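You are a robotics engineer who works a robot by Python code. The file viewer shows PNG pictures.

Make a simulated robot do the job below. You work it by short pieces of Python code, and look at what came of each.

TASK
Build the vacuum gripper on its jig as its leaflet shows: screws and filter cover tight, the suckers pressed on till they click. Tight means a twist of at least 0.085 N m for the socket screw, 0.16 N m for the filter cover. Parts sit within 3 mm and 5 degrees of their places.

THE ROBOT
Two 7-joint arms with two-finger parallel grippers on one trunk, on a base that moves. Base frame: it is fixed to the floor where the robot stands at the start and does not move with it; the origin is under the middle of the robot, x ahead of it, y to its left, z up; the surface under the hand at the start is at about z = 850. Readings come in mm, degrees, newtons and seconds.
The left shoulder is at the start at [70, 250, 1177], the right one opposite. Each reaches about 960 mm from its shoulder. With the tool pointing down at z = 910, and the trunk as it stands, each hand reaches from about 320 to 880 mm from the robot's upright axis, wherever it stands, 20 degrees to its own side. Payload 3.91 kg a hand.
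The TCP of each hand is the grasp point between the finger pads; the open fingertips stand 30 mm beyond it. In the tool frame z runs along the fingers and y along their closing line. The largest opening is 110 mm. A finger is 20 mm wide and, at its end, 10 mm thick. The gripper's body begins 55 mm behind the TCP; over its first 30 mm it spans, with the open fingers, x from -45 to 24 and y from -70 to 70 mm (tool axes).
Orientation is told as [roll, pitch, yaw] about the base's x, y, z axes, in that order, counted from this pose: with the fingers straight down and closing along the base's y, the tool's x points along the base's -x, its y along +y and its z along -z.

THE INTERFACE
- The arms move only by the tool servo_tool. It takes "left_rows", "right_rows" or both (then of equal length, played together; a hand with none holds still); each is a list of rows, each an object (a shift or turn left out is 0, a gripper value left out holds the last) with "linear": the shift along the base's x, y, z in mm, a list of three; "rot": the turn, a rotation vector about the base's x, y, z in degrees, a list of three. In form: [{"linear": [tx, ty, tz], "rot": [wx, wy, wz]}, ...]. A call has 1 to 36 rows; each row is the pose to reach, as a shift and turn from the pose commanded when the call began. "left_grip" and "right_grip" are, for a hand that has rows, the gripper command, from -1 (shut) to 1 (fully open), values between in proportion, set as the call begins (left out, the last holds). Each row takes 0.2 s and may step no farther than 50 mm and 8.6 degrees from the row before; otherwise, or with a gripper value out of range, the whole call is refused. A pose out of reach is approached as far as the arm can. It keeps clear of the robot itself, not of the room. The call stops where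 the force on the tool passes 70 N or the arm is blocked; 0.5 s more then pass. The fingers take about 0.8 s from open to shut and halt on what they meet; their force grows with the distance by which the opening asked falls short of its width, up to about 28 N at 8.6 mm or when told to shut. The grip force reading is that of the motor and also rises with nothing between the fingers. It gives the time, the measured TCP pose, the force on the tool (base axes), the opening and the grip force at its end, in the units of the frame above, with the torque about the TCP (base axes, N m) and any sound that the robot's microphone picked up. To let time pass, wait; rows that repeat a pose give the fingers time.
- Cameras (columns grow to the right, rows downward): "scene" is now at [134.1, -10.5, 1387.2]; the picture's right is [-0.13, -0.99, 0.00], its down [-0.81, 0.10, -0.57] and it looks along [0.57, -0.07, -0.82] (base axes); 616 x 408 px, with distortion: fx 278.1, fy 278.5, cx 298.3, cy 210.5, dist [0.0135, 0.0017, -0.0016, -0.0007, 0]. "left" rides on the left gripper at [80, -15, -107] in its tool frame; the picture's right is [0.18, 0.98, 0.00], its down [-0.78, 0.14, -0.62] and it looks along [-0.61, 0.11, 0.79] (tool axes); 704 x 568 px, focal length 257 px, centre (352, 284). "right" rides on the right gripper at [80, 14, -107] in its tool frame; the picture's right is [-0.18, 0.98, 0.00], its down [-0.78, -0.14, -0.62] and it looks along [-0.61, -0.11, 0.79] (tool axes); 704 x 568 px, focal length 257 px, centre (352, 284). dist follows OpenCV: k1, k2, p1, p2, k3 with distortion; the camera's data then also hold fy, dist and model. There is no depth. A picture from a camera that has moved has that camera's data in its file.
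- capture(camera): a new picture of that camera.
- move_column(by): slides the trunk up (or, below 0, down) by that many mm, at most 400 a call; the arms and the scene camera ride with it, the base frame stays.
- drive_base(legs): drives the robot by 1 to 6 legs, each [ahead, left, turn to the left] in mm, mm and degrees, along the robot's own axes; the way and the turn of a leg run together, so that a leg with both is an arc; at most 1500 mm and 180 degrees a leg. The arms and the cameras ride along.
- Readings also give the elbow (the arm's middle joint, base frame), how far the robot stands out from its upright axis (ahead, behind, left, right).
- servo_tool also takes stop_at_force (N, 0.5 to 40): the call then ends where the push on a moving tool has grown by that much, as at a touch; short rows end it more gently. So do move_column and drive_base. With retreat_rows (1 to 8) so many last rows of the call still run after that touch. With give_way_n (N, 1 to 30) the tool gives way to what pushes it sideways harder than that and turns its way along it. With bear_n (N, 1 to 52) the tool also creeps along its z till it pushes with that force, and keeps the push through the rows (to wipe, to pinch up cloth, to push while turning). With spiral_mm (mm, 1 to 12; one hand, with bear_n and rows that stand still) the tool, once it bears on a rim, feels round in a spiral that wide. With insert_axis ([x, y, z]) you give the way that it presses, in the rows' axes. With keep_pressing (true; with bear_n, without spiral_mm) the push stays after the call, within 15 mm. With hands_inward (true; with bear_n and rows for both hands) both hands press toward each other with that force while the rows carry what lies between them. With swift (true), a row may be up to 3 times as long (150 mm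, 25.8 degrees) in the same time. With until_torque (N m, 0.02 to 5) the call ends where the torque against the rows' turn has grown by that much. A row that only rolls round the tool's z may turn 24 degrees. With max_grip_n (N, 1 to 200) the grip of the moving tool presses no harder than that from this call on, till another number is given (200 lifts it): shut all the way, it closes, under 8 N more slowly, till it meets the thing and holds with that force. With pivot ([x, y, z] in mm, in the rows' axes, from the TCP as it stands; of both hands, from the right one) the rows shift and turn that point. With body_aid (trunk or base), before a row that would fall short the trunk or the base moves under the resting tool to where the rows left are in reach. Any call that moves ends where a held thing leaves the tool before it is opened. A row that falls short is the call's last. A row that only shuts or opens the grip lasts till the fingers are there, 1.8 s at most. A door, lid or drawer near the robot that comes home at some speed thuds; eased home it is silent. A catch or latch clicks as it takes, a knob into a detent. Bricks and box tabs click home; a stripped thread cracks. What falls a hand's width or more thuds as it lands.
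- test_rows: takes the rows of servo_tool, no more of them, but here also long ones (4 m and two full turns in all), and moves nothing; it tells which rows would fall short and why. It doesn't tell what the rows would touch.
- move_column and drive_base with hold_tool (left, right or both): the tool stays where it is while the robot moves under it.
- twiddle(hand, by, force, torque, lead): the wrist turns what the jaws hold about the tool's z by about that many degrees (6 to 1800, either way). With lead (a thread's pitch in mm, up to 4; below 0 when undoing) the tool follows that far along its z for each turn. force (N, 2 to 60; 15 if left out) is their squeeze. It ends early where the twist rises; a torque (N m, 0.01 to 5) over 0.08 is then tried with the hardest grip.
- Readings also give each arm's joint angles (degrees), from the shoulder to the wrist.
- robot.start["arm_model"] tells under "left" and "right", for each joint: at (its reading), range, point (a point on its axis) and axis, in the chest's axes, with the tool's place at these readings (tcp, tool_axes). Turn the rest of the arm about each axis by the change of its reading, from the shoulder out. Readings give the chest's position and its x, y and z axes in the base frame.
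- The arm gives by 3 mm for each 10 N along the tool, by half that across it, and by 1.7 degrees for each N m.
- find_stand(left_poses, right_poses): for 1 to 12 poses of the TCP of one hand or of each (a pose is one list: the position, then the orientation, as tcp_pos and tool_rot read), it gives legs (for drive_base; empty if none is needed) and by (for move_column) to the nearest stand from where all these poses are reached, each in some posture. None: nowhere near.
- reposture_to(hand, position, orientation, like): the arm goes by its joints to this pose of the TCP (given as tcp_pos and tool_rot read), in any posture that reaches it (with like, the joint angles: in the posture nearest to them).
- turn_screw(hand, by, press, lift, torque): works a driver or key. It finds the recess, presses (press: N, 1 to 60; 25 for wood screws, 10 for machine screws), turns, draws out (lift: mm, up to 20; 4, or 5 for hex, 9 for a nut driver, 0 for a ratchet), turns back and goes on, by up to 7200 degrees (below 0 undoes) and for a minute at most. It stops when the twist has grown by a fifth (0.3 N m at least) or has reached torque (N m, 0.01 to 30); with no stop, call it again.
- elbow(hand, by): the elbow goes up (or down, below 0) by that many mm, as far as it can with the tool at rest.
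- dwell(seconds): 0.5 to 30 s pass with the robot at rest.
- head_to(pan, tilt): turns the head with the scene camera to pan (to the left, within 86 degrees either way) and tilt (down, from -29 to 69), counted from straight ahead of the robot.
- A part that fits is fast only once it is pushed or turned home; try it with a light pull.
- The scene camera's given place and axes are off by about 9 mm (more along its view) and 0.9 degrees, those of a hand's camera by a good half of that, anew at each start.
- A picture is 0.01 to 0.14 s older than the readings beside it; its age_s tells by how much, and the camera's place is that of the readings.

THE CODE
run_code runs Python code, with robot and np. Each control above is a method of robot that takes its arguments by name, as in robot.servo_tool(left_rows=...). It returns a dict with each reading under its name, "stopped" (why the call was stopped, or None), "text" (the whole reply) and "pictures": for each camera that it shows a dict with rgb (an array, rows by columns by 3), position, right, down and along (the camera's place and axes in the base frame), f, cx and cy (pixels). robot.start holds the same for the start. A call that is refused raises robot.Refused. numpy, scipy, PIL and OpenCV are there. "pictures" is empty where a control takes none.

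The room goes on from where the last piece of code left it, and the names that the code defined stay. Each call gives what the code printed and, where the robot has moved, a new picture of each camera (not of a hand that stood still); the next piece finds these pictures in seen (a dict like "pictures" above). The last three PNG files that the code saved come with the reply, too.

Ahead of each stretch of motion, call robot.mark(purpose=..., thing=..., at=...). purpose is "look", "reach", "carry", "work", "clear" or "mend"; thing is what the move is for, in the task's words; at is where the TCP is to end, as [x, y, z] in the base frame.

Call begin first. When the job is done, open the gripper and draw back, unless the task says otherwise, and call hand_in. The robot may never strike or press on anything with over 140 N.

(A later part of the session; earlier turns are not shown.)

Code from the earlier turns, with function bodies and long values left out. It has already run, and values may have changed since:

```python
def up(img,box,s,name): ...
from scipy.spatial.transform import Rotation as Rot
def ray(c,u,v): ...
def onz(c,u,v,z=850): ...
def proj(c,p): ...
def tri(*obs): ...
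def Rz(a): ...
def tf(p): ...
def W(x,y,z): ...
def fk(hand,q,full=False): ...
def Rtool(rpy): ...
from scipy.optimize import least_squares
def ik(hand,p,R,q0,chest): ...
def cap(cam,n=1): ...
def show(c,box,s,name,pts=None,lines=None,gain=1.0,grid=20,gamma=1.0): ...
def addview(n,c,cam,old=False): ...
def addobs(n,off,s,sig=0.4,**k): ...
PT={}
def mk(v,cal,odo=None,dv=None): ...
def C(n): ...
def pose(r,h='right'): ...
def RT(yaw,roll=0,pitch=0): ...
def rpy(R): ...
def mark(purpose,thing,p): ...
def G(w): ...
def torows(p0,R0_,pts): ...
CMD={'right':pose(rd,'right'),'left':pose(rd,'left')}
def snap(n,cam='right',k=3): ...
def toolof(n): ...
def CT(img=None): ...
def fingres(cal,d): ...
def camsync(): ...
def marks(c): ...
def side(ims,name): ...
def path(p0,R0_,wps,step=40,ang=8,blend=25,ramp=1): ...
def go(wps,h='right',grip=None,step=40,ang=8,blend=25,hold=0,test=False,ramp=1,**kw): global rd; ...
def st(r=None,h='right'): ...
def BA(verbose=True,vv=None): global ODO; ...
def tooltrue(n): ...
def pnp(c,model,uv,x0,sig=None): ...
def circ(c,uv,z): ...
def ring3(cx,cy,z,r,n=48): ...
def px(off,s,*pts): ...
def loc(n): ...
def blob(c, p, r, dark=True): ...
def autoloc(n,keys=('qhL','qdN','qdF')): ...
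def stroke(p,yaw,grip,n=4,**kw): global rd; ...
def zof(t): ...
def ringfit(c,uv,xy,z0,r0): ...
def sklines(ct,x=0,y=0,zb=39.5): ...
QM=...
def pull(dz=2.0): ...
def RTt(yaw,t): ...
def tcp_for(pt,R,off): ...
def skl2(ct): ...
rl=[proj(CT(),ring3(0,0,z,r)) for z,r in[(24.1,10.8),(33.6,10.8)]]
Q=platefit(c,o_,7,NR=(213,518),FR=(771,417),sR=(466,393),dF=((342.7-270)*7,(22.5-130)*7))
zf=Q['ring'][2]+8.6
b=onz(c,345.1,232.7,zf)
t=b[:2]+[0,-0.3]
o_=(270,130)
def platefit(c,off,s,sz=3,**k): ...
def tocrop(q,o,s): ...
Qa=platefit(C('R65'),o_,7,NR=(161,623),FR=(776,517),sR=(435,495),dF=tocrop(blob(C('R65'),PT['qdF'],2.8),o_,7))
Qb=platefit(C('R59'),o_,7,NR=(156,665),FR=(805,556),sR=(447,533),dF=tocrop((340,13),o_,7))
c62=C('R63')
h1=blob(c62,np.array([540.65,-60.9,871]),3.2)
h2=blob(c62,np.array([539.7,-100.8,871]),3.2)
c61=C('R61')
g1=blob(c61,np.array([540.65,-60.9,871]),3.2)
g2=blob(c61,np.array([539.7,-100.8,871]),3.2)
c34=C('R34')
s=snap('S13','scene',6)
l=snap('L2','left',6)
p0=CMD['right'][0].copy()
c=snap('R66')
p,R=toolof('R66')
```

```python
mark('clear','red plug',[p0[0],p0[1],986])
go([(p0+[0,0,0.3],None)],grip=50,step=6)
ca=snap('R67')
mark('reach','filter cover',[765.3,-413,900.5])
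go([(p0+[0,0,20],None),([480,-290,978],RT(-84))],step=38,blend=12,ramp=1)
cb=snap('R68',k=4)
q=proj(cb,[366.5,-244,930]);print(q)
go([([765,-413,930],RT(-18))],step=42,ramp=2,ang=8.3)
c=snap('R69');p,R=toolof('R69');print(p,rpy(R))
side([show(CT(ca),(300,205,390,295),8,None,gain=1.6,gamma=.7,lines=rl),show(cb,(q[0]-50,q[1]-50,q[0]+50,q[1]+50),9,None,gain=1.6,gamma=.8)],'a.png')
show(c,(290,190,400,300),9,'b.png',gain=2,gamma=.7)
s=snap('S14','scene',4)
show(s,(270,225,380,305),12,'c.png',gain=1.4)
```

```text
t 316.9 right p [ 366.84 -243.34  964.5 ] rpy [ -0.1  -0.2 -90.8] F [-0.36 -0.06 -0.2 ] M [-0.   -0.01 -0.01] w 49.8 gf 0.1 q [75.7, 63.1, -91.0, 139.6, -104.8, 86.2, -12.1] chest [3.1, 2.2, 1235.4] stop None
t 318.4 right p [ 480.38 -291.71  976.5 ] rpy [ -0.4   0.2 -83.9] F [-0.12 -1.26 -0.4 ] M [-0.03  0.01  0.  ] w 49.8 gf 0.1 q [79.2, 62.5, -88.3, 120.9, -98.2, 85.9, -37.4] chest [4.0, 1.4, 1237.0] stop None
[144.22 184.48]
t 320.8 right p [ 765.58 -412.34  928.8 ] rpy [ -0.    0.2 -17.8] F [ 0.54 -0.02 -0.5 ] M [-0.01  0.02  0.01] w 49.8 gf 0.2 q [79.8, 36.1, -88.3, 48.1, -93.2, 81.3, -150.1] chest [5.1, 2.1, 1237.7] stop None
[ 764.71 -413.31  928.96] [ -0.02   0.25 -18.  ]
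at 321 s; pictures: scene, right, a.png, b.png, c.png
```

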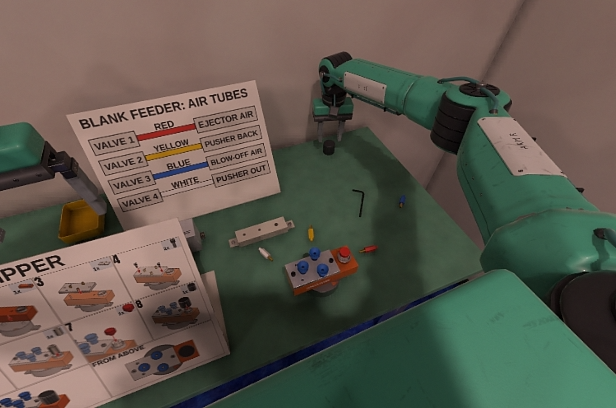

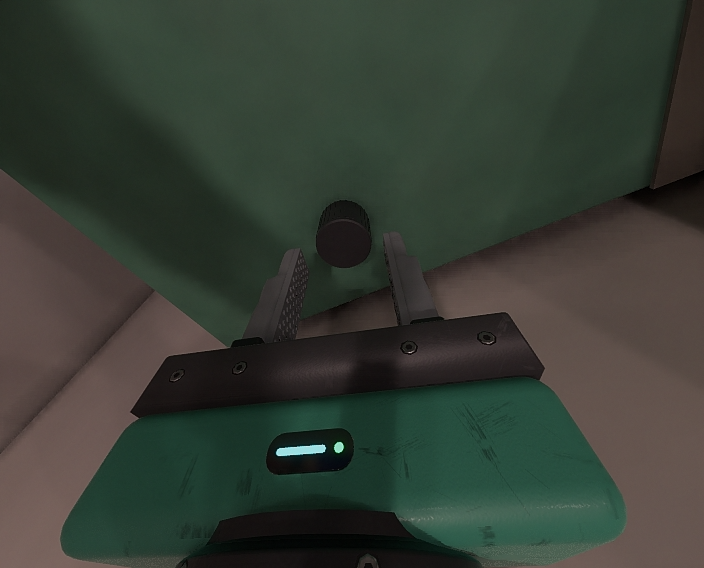

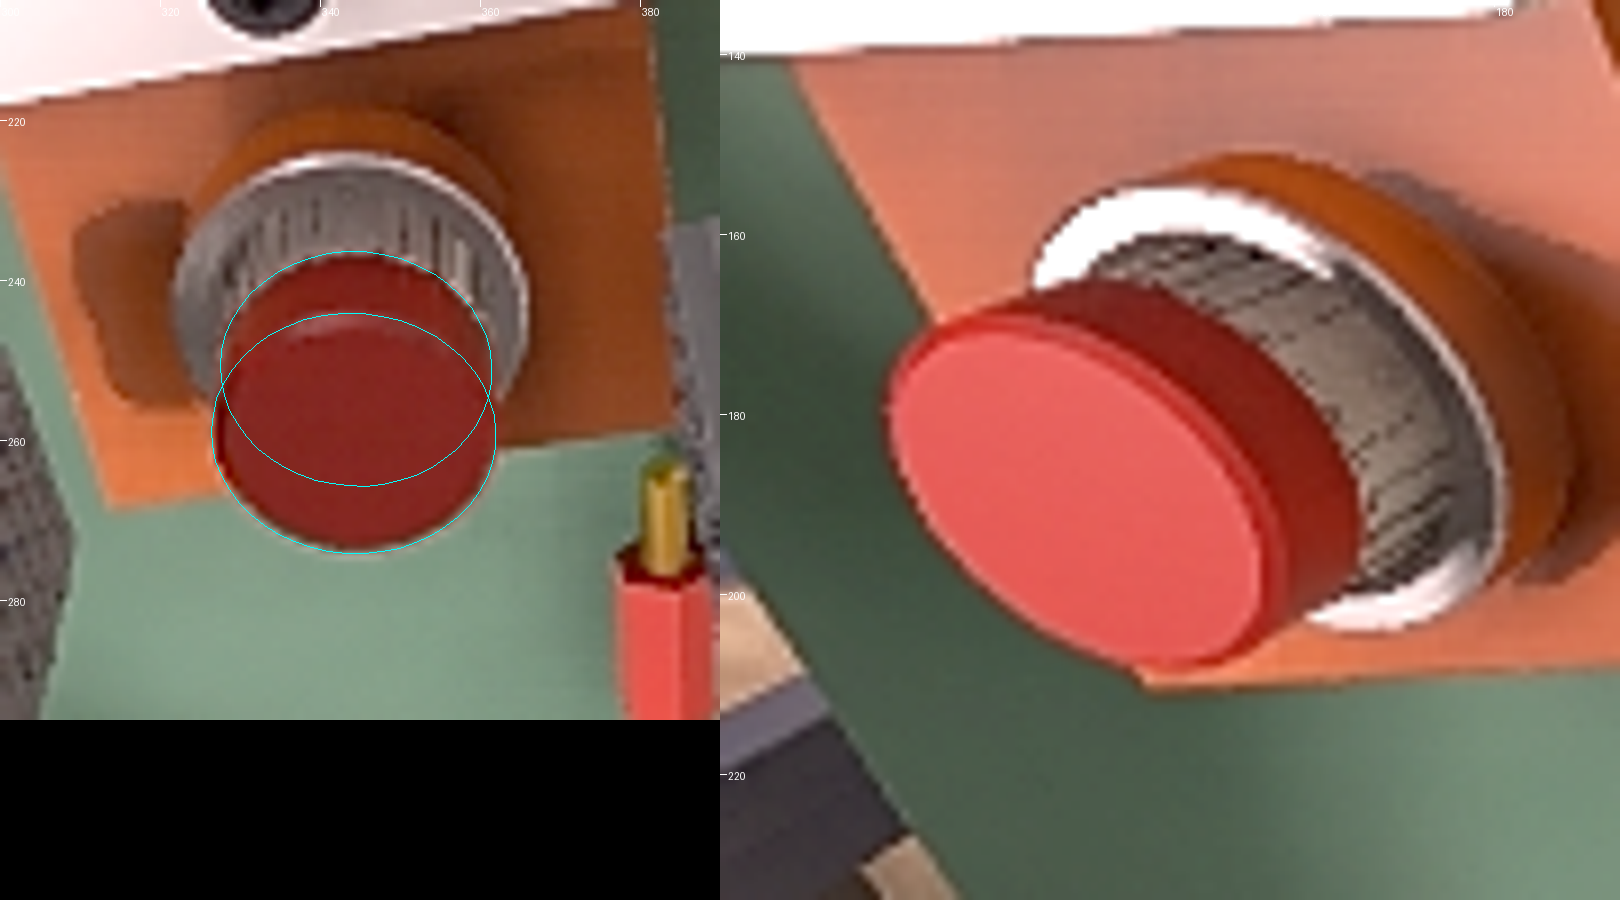

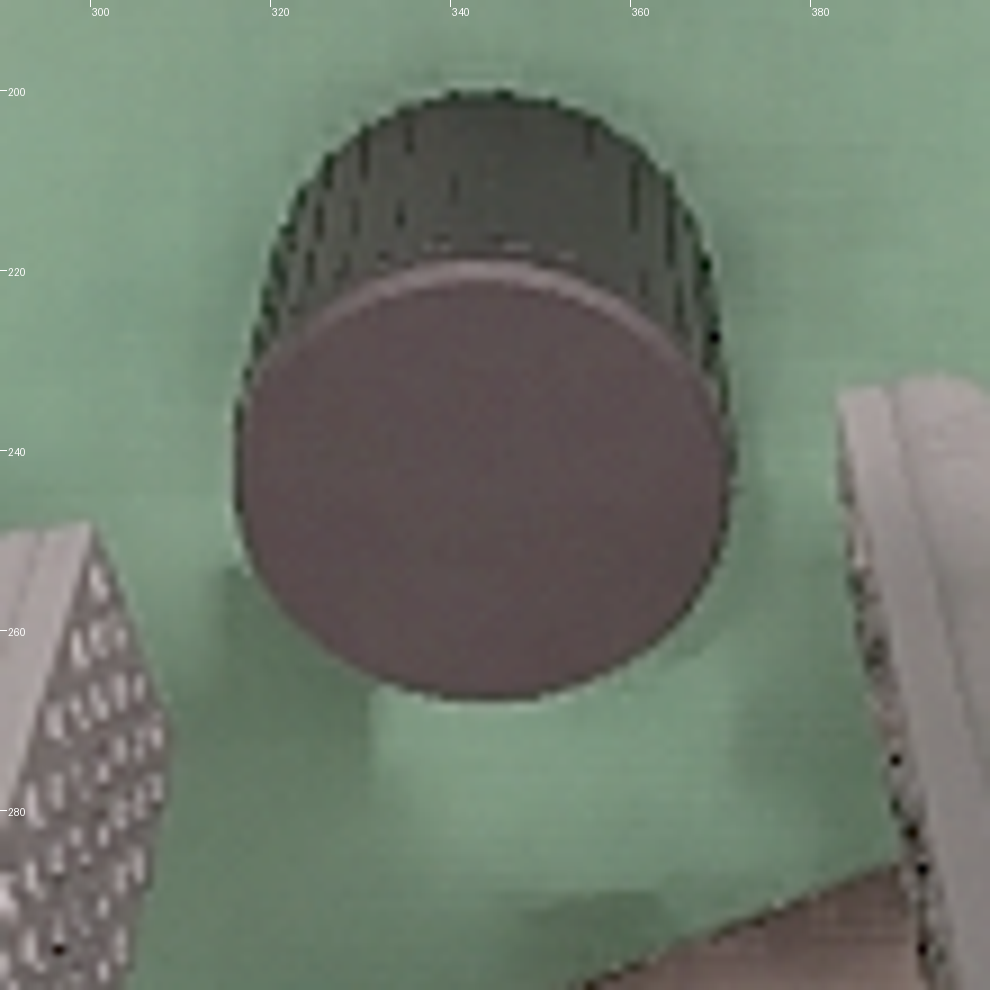

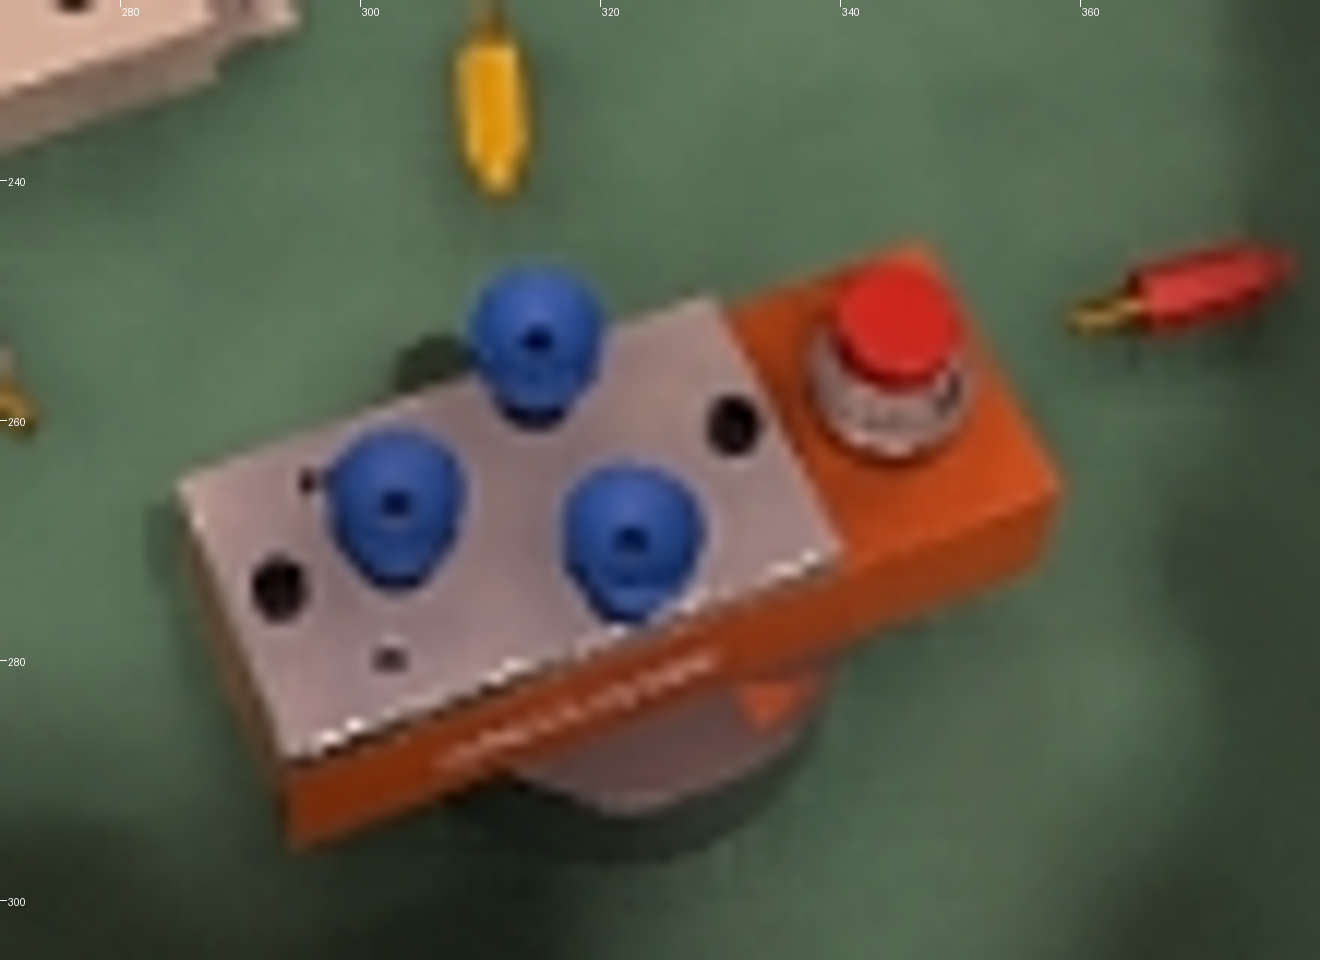

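```python
o_=(290,190)
bot=circ(c,px(o_,9,(272,260),(300,190),(360,128),(420,100),(490,91),(560,101),(630,138),(685,205),(712,275)),850);print('bottom',bot)
top=px(o_,9,(235,480),(262,375),(350,293),(480,259),(610,290),(700,372),(734,480),(700,590),(610,675),(485,703),(360,675),(270,595))
for z in(880,882,884): print(z,circ(c,top,z))
cv_=(circ(c,top,882)[0][:2]+bot[0][:2])/2
CMD['right']=toolof('R69')
go([([cv_[0],cv_[1],918],RT(-18)),([cv_[0],cv_[1],900.5],None)],step=13,ramp=1,grip=50)
c0=snap('R70')
go([CMD['right']],grip=0)
c1=snap('R71');pg,Rg=toolof('R71');print(pg,rpy(Rg))
vl=[proj(CT(),ring3(0,0,z,r)) for z,r in[(18.5,18.5),(50.5,18.5)]]
side([show(CT(c0),(295,200,395,300),8,None,gain=2,gamma=.7,lines=vl),show(CT(c1),(295,200,395,300),8,None,gain=2,gamma=.7,lines=vl)],'a.png')
WC=np.array([366.5,-244.3])
tg=[([cv_[0]-8,cv_[1]+3,925],None),([460,-280,1000],RT(-4)),([WC[0],WC[1],1000],RT(0))]
go(tg,step=38,ramp=3,blend=25,test=True)
```

```text
bottom (array([ 766.18, -415.25,   19.22]), np.float64(0.0789302643950369))
880 (array([ 767.53, -415.97,   19.28]), np.float64(0.1365356816921268))
882 (array([ 766.58, -415.37,   19.03]), np.float64(0.13479707428407167))
884 (array([ 765.62, -414.77,   18.79]), np.float64(0.13305846687602105))
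t 322.6 right p [ 765.08 -415.18  900.8 ] rpy [ -0.1  -0.3 -17.9] F [-0.38 -0.6   0.6 ] M [-0.02 -0.01  0.01] w 49.8 gf 0.1 q [77.8, 35.2, -88.4, 46.1, -93.7, 78.7, -151.0] chest [5.2, 2.2, 1237.7] stop None
t 323.6 right p [ 765.74 -414.93  900.8 ] rpy [ -0.2  -0.2 -17.9] F [ 0.15 -0.4   0.5 ] M [-0.02 -0.01  0.02] w 37.0 gf 28.3 q [77.8, 34.9, -88.4, 45.7, -93.7, 78.8, -151.2] chest [5.0, 2.1, 1237.7] stop None
[ 766.32 -414.17  902.18] [ -0.09  -0.19 -17.99]
16 every row is in reach
at 324 s; pictures: scene, right, a.png
```

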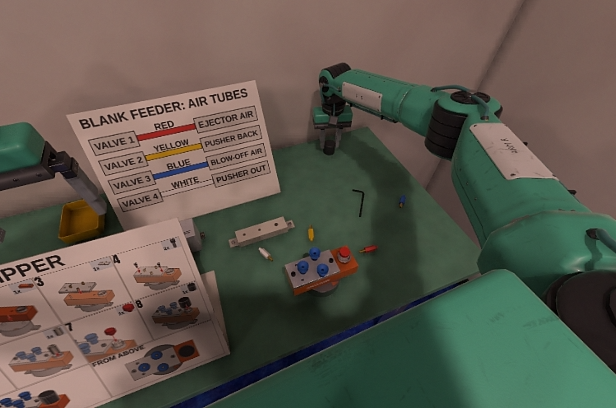

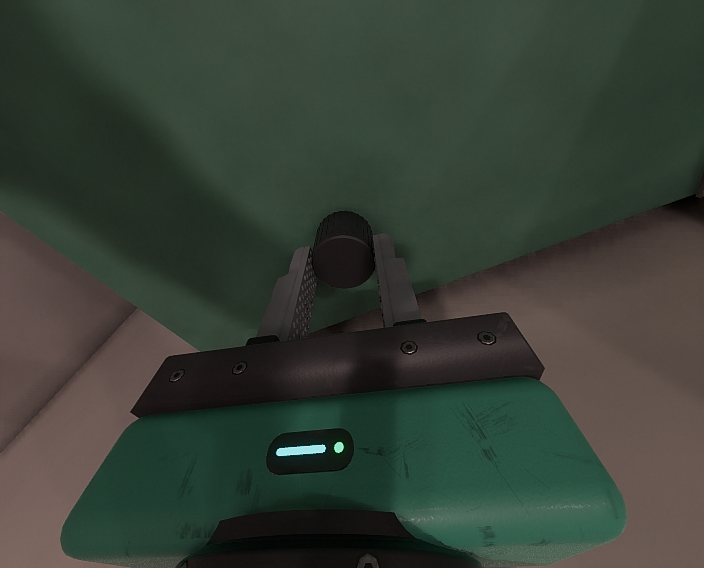

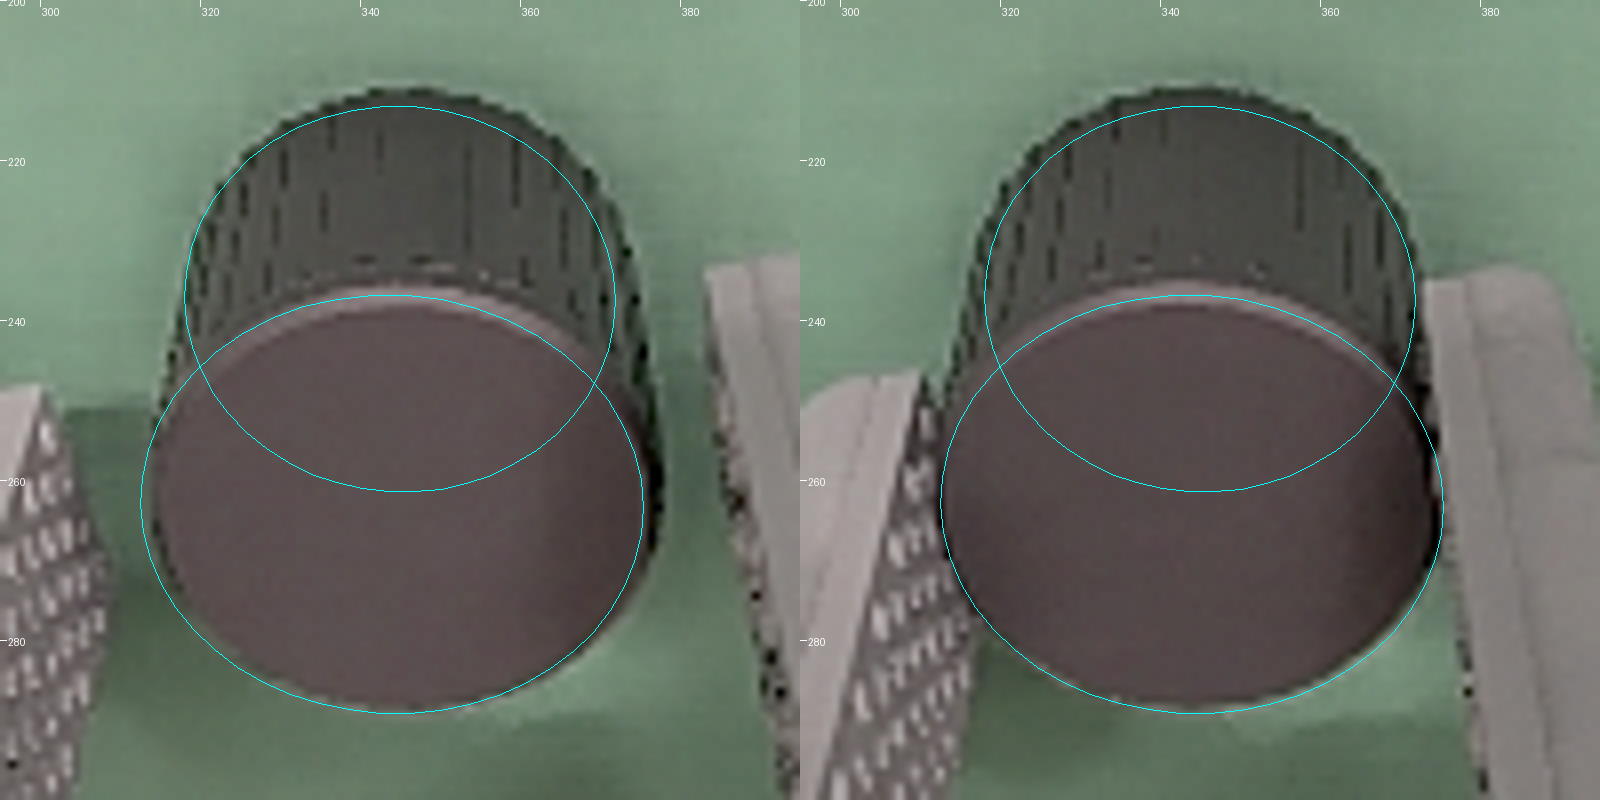

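```python
mark('carry','filter cover onto its thread',[WC[0],WC[1],968])
go(tg,step=36,ramp=3,blend=25)
c=snap('R72');p,R=toolof('R72');print(p,rpy(R))
vl=[proj(CT(),ring3(0.3,0,z,r)) for z,r in[(19.5,19),(51.5,19.2)]]
show(c,(290,130,550,300),6,'b.png',gain=1.5,gamma=.8,lines=vl)
```

```text
t 327.7 right p [ 365.52 -245.82  999.4 ] rpy [ 0.1 -0.1 -0.1] F [ 0.52 -0.56 -0.1 ] M [0.03 0.02 0.04] w 37.0 gf 28.1 q [81.6, 64.0, -90.2, 141.2, -98.6, 87.8, -102.8] chest [4.0, 1.6, 1235.4] stop None
[ 364.09 -244.54 1001.2 ] [ 0.16 -0.1   0.04]
at 328 s; pictures: scene, right, b.png
```

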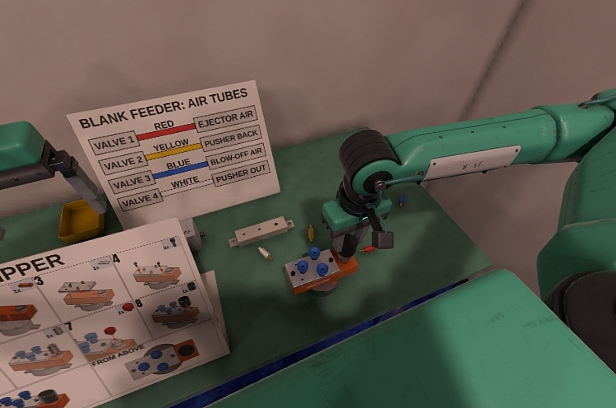

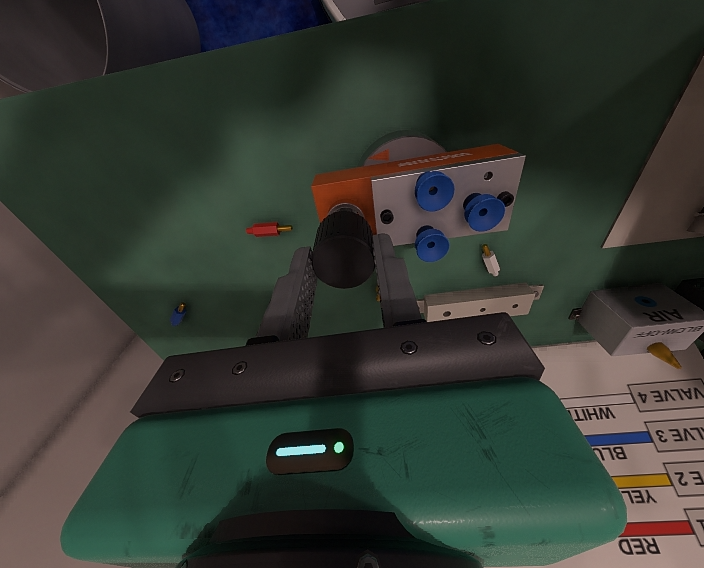

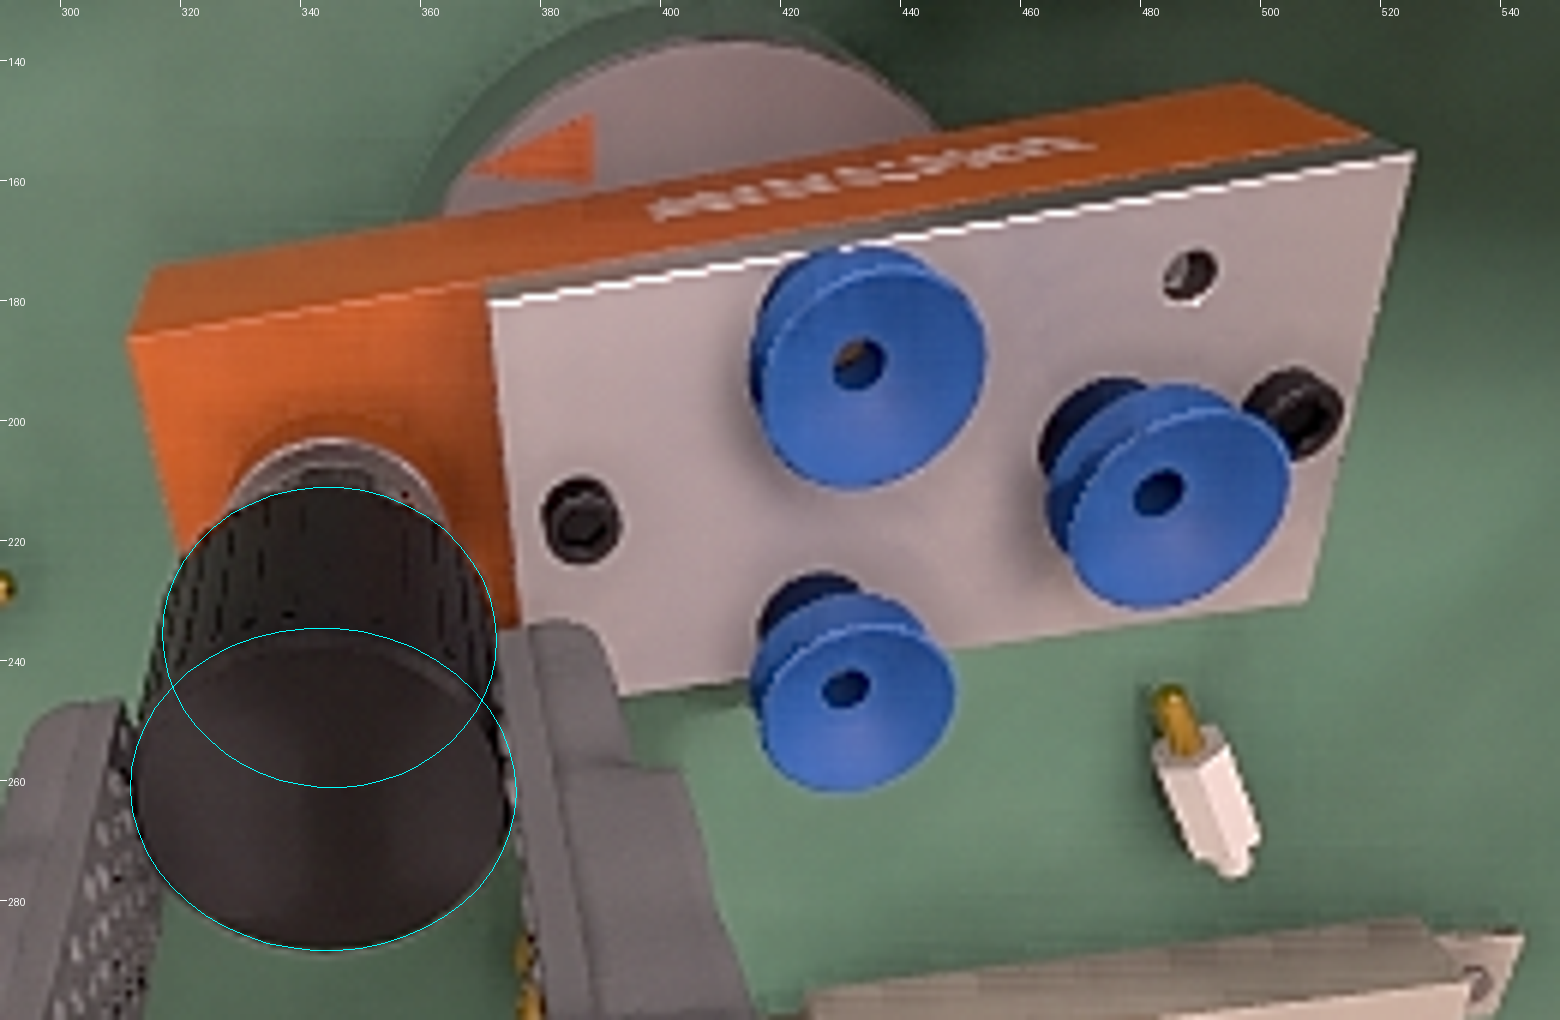

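```python
o_=(290,130)
Q=platefit(c,o_,6,NR=(489,300),NL=(1417,151),FL=(1308,599),dN=(1190,276),sR=(582,526),sL=(1303,419))
zr=Q['ring'][2]+1.0
arc=px(o_,6,(226,508),(250,472),(290,446),(335,437),(385,450),(425,484),(445,520))
q=np.array([onz(c,u,v,zr)[:2] for u,v in arc]);s=least_squares(lambda x:np.linalg.norm(q-x,axis=1)-15.0,Q['ring'][:2])
print(Q['ring'],s.x,s.fun,'cover bottom',p+R@[0.3,0,51.5])
wc=(s.x+Q['ring'][:2])/2
CMD['right']=(p,R);dz=Q['ring'][2]-920
t=wc+[0.3,0]
go([([t[0],t[1],990+dz],RT(0)),([t[0],t[1],976+dz],None)],step=9,blend=3)
c=snap('R73');p,R=toolof('R73');print(p,rpy(R))
show(c,(290,130,570,300),6,'b.png',gain=1.5,gamma=.8,lines=vl)
```

```text
pnp [ 367.29 -169.01  920.2     0.03    0.01   -1.92] rms 0.39 sd [0.17 0.16 0.36 0.1  0.1  0.11]
[ 364.75 -244.97  920.16] [ 365.16 -244.57] [-0.08 -0.09 -0.01  0.19  0.04 -0.19 -0.01] cover bottom [ 363.88 -244.4   949.7 ]
t 328.8 right p [ 365.94 -244.37  973.5 ] rpy [ 0.1 -0.4 -0.1] F [-0.46  0.2  -0.2 ] M [-0.01 -0.01  0.01] w 37.0 gf 27.8 q [78.5, 63.5, -92.1, 140.3, -103.4, 86.0, -102.8] chest [4.1, 1.6, 1235.4] stop None
[ 366.33 -243.44  976.43] [ 0.07 -0.32 -0.11]
at 329 s; pictures: scene, right, b.png
```

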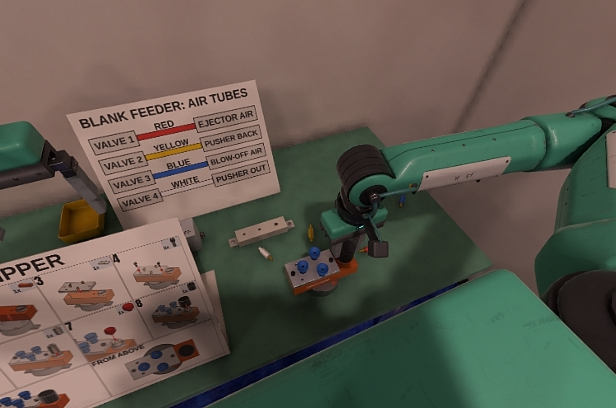

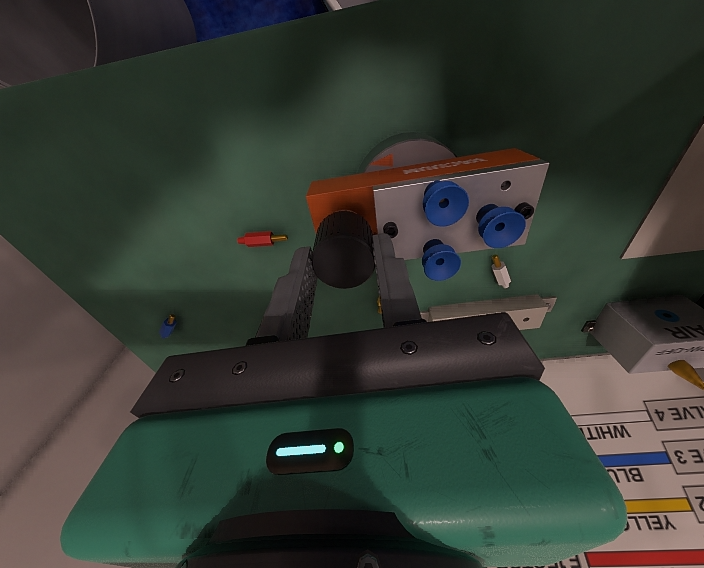

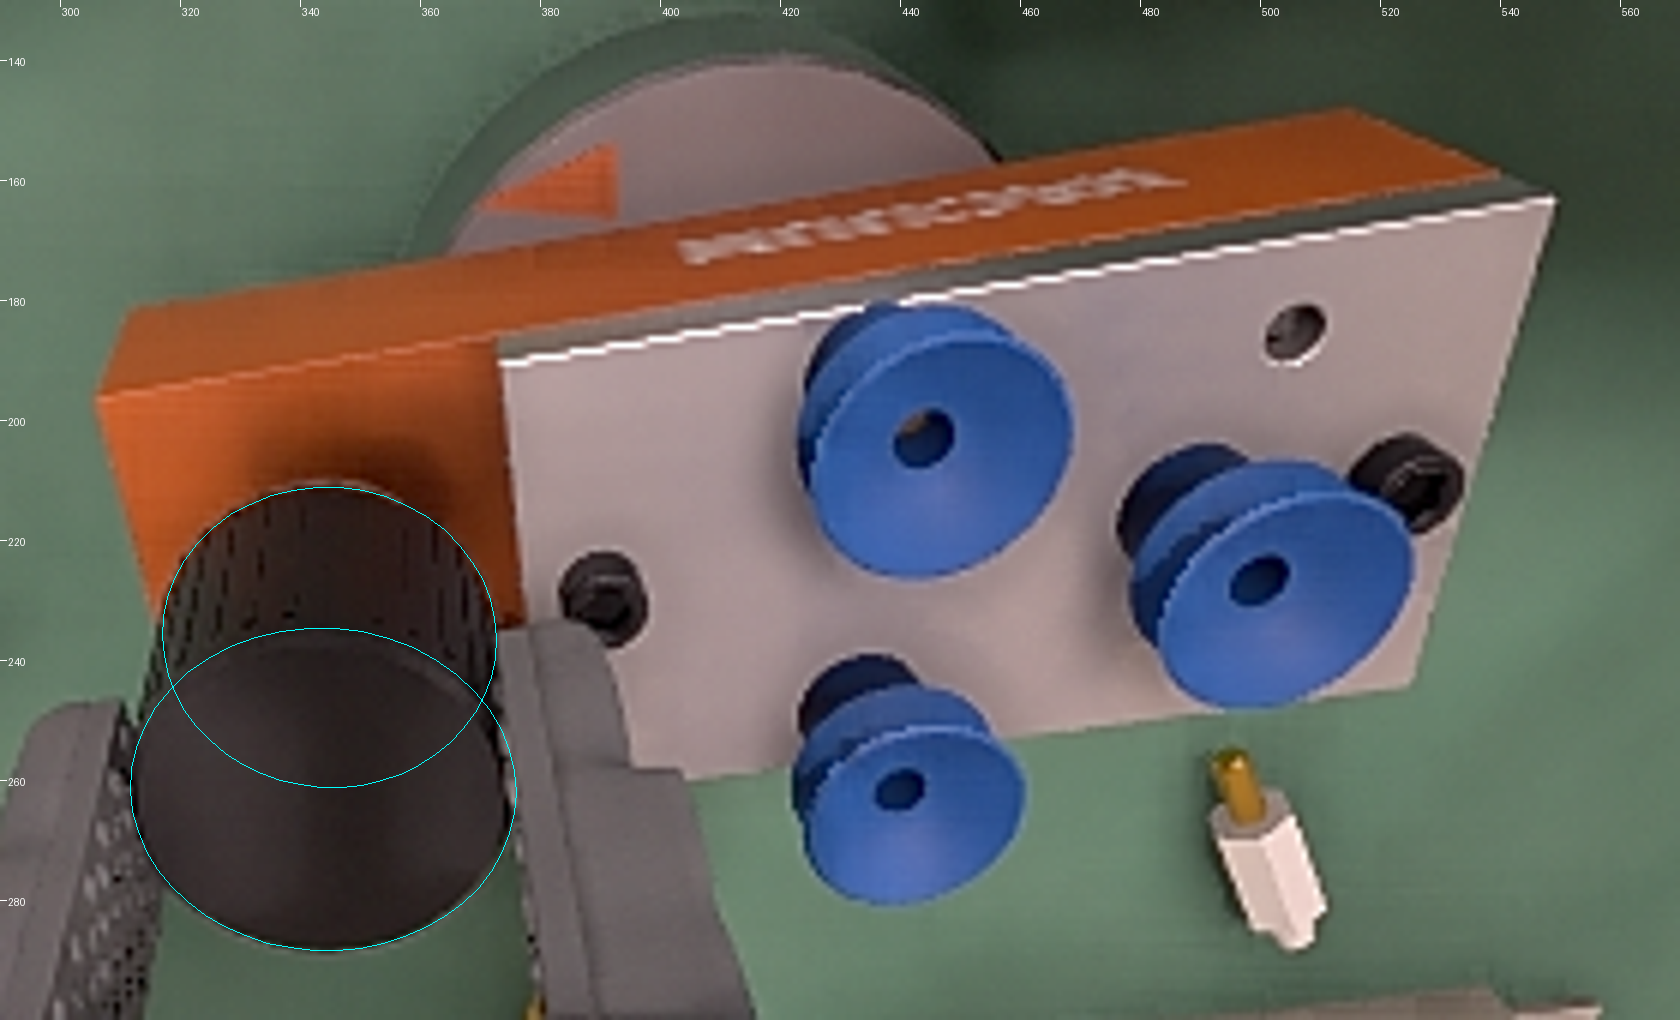

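```python
Q=platefit(c,o_,6,NR=(501,361),NL=(1559,198),FL=(1413,685),dN=(1295,335),sR=(605,606),sL=(1417,489))
rc=Q['ring'][:2]+[0.2,0.2]
cbp=p+R@[0.3,0,51.5];print(rc,cbp,Q['ring'])
CMD['right']=(p,R);dz=Q['ring'][2]-920;t=rc+[0.3,0]
go([([t[0],t[1],973.5+dz],RT(0)),([t[0],t[1],961+dz],None)],step=2.5,blend=0,stop_at_force=5)
c=snap('R74');p,R=toolof('R74');print(p,rpy(R))
show(c,(290,130,590,300),6,'b.png',gain=1.5,gamma=.8,lines=vl)
```

```text
pnp [ 368.59 -168.09  920.61    0.09    0.     -2.06] rms 0.71 sd [0.15 0.14 0.29 0.1  0.1  0.1 ]
[ 366.05 -243.84] [ 366.31 -243.38  924.93] [ 365.85 -244.04  920.49]
t 330.4 right p [ 368.31 -245.2   970.8 ] rpy [-0.2  0.3  0. ] F [-0.39 -0.38 -0.1 ] M [ 0.04 -0.01 -0.01] w 37.0 gf 28.3 q [77.9, 63.1, -92.4, 139.6, -103.6, 86.0, -103.0] chest [4.0, 1.6, 1235.3] stop stopped in row 5 (right hand): the force on the tool changed by as much as was asked; the commanded pose now lies on the row's line, as far along as the tool got
[ 368.29 -244.97  969.95] [-0.24  0.37  0.  ]
at 330 s; pictures: scene, right, b.png
```

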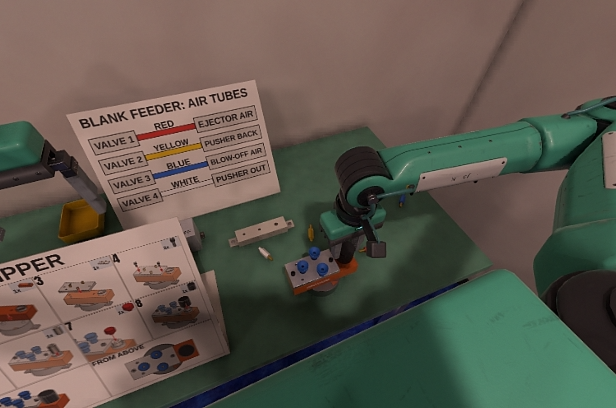

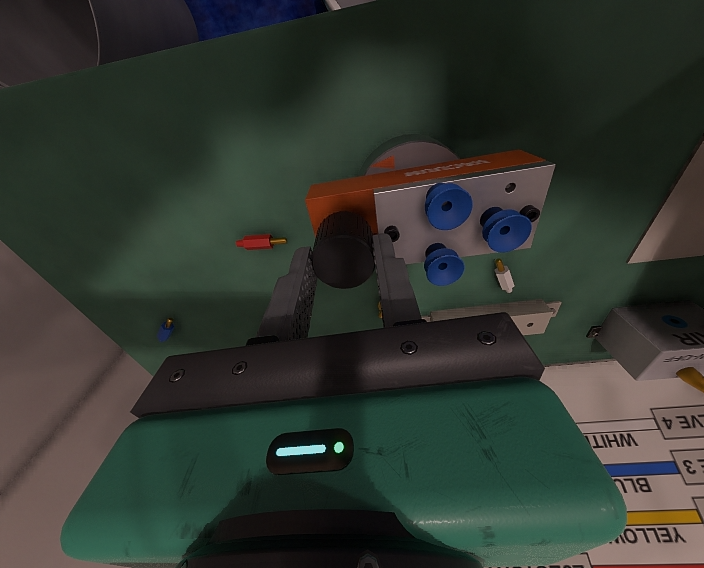

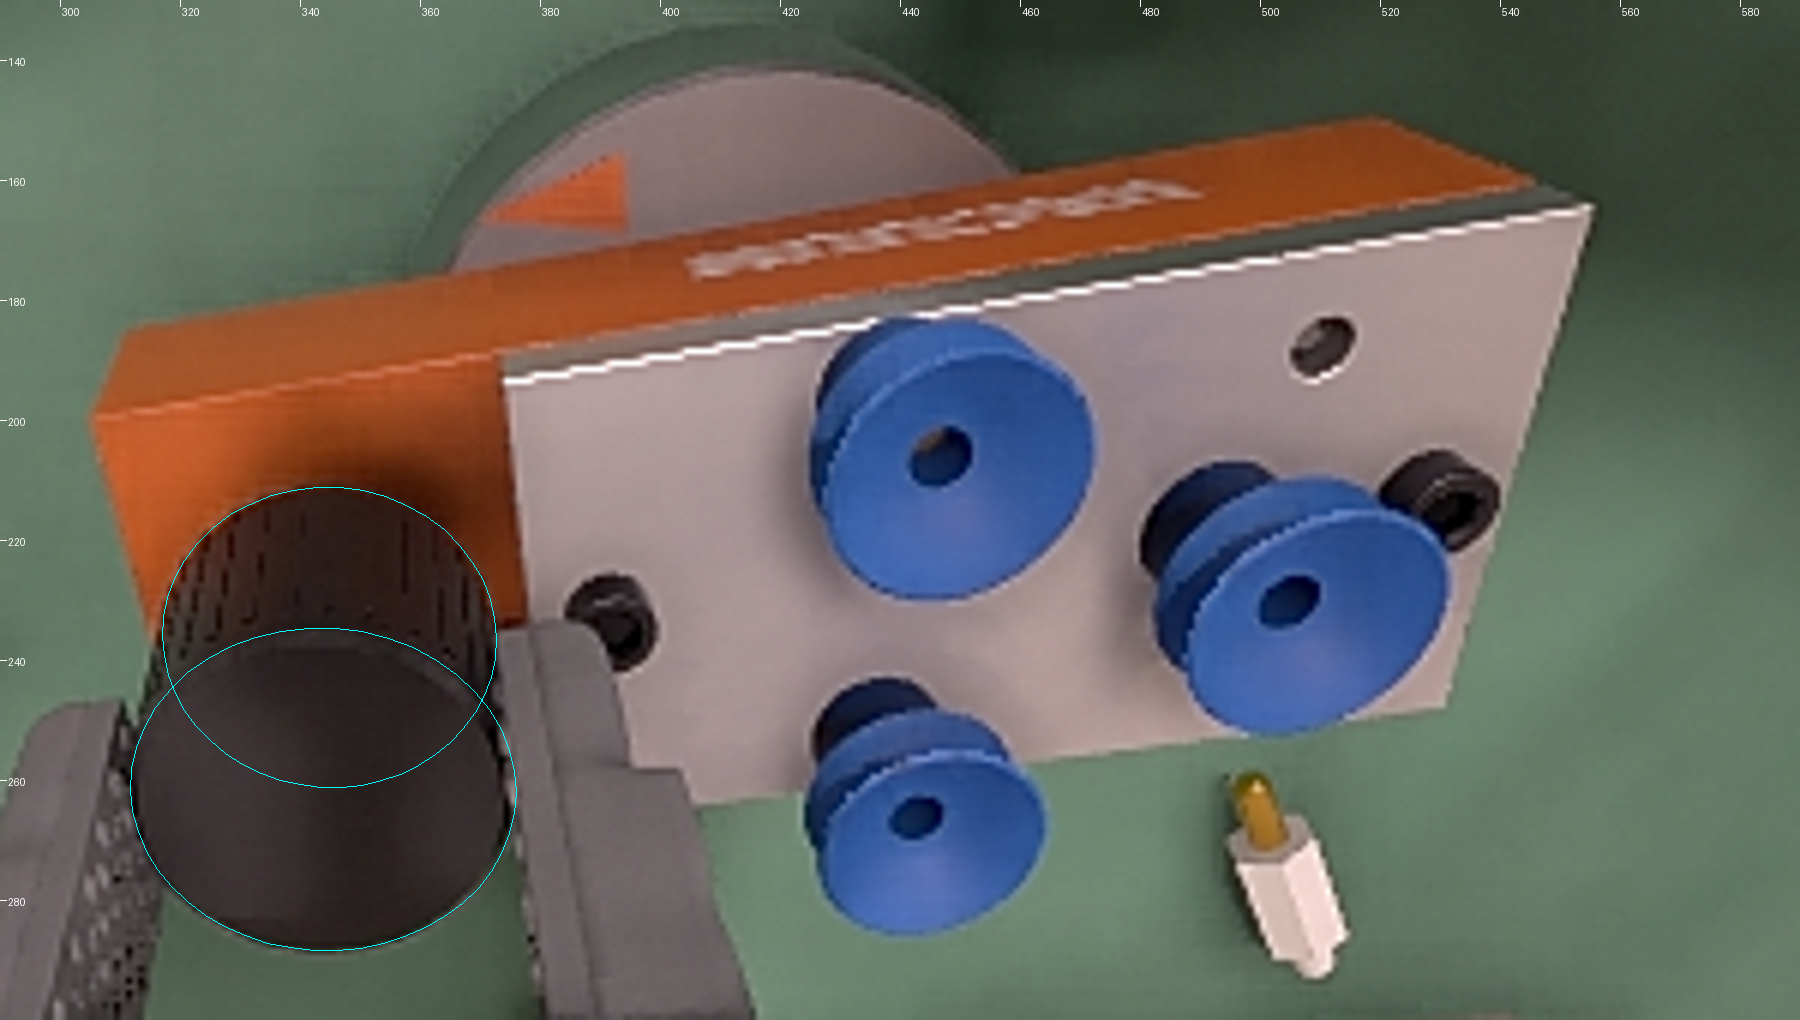

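```python
Q=platefit(c,o_,6,NR=(504,379),NL=(1595,204),FL=(1446,705),dN=(1323,349),sR=(613,631),sL=(1449,508))
rc=Q['ring'][:2]+[0.2,0.2];cbp=p+R@[0.3,0,51.5];print(rc,cbp,Q['ring'])
if np.linalg.norm(rc-cbp[:2])<1.3:
    CMD['right']=(p,R)
    ax=np.r_[(rc+cbp[:2])/2,p[2]-0.8]
    mark('work','filter cover screwed on',[ax[0],ax[1],965])
    stroke(ax,-250,0,n=13,bear_n=4,until_torque=0.22)
    c=snap('R75');p,R=toolof('R75');print(p,rpy(R))
    show(c,(180,130,520,350),5,'b.png',gain=1.5,gamma=.8,lines=vl)
```

```text
pnp [ 369.62 -169.72  919.29    0.07    0.01   -1.45] rms 0.61 sd [0.14 0.14 0.27 0.1  0.1  0.1 ]
[ 367.9  -245.49] [ 367.65 -245.19  918.45] [ 367.7  -245.69  919.19]
t 333.6 right p [ 366.33 -244.98  969.1 ] rpy [ -0.1  -0.4 110. ] F [-2.    3.63  3.9 ] M [-0.02  0.04  0.05] w 37.0 gf 28.3 q [57.9, 62.4, -70.6, 139.7, -106.4, 94.2, 144.1] chest [1.8, 2.1, 1235.5] stop None
[ 366.34 -243.74  968.44] [ -0.14  -0.43 109.83]
at 334 s; pictures: scene, right, b.png
```

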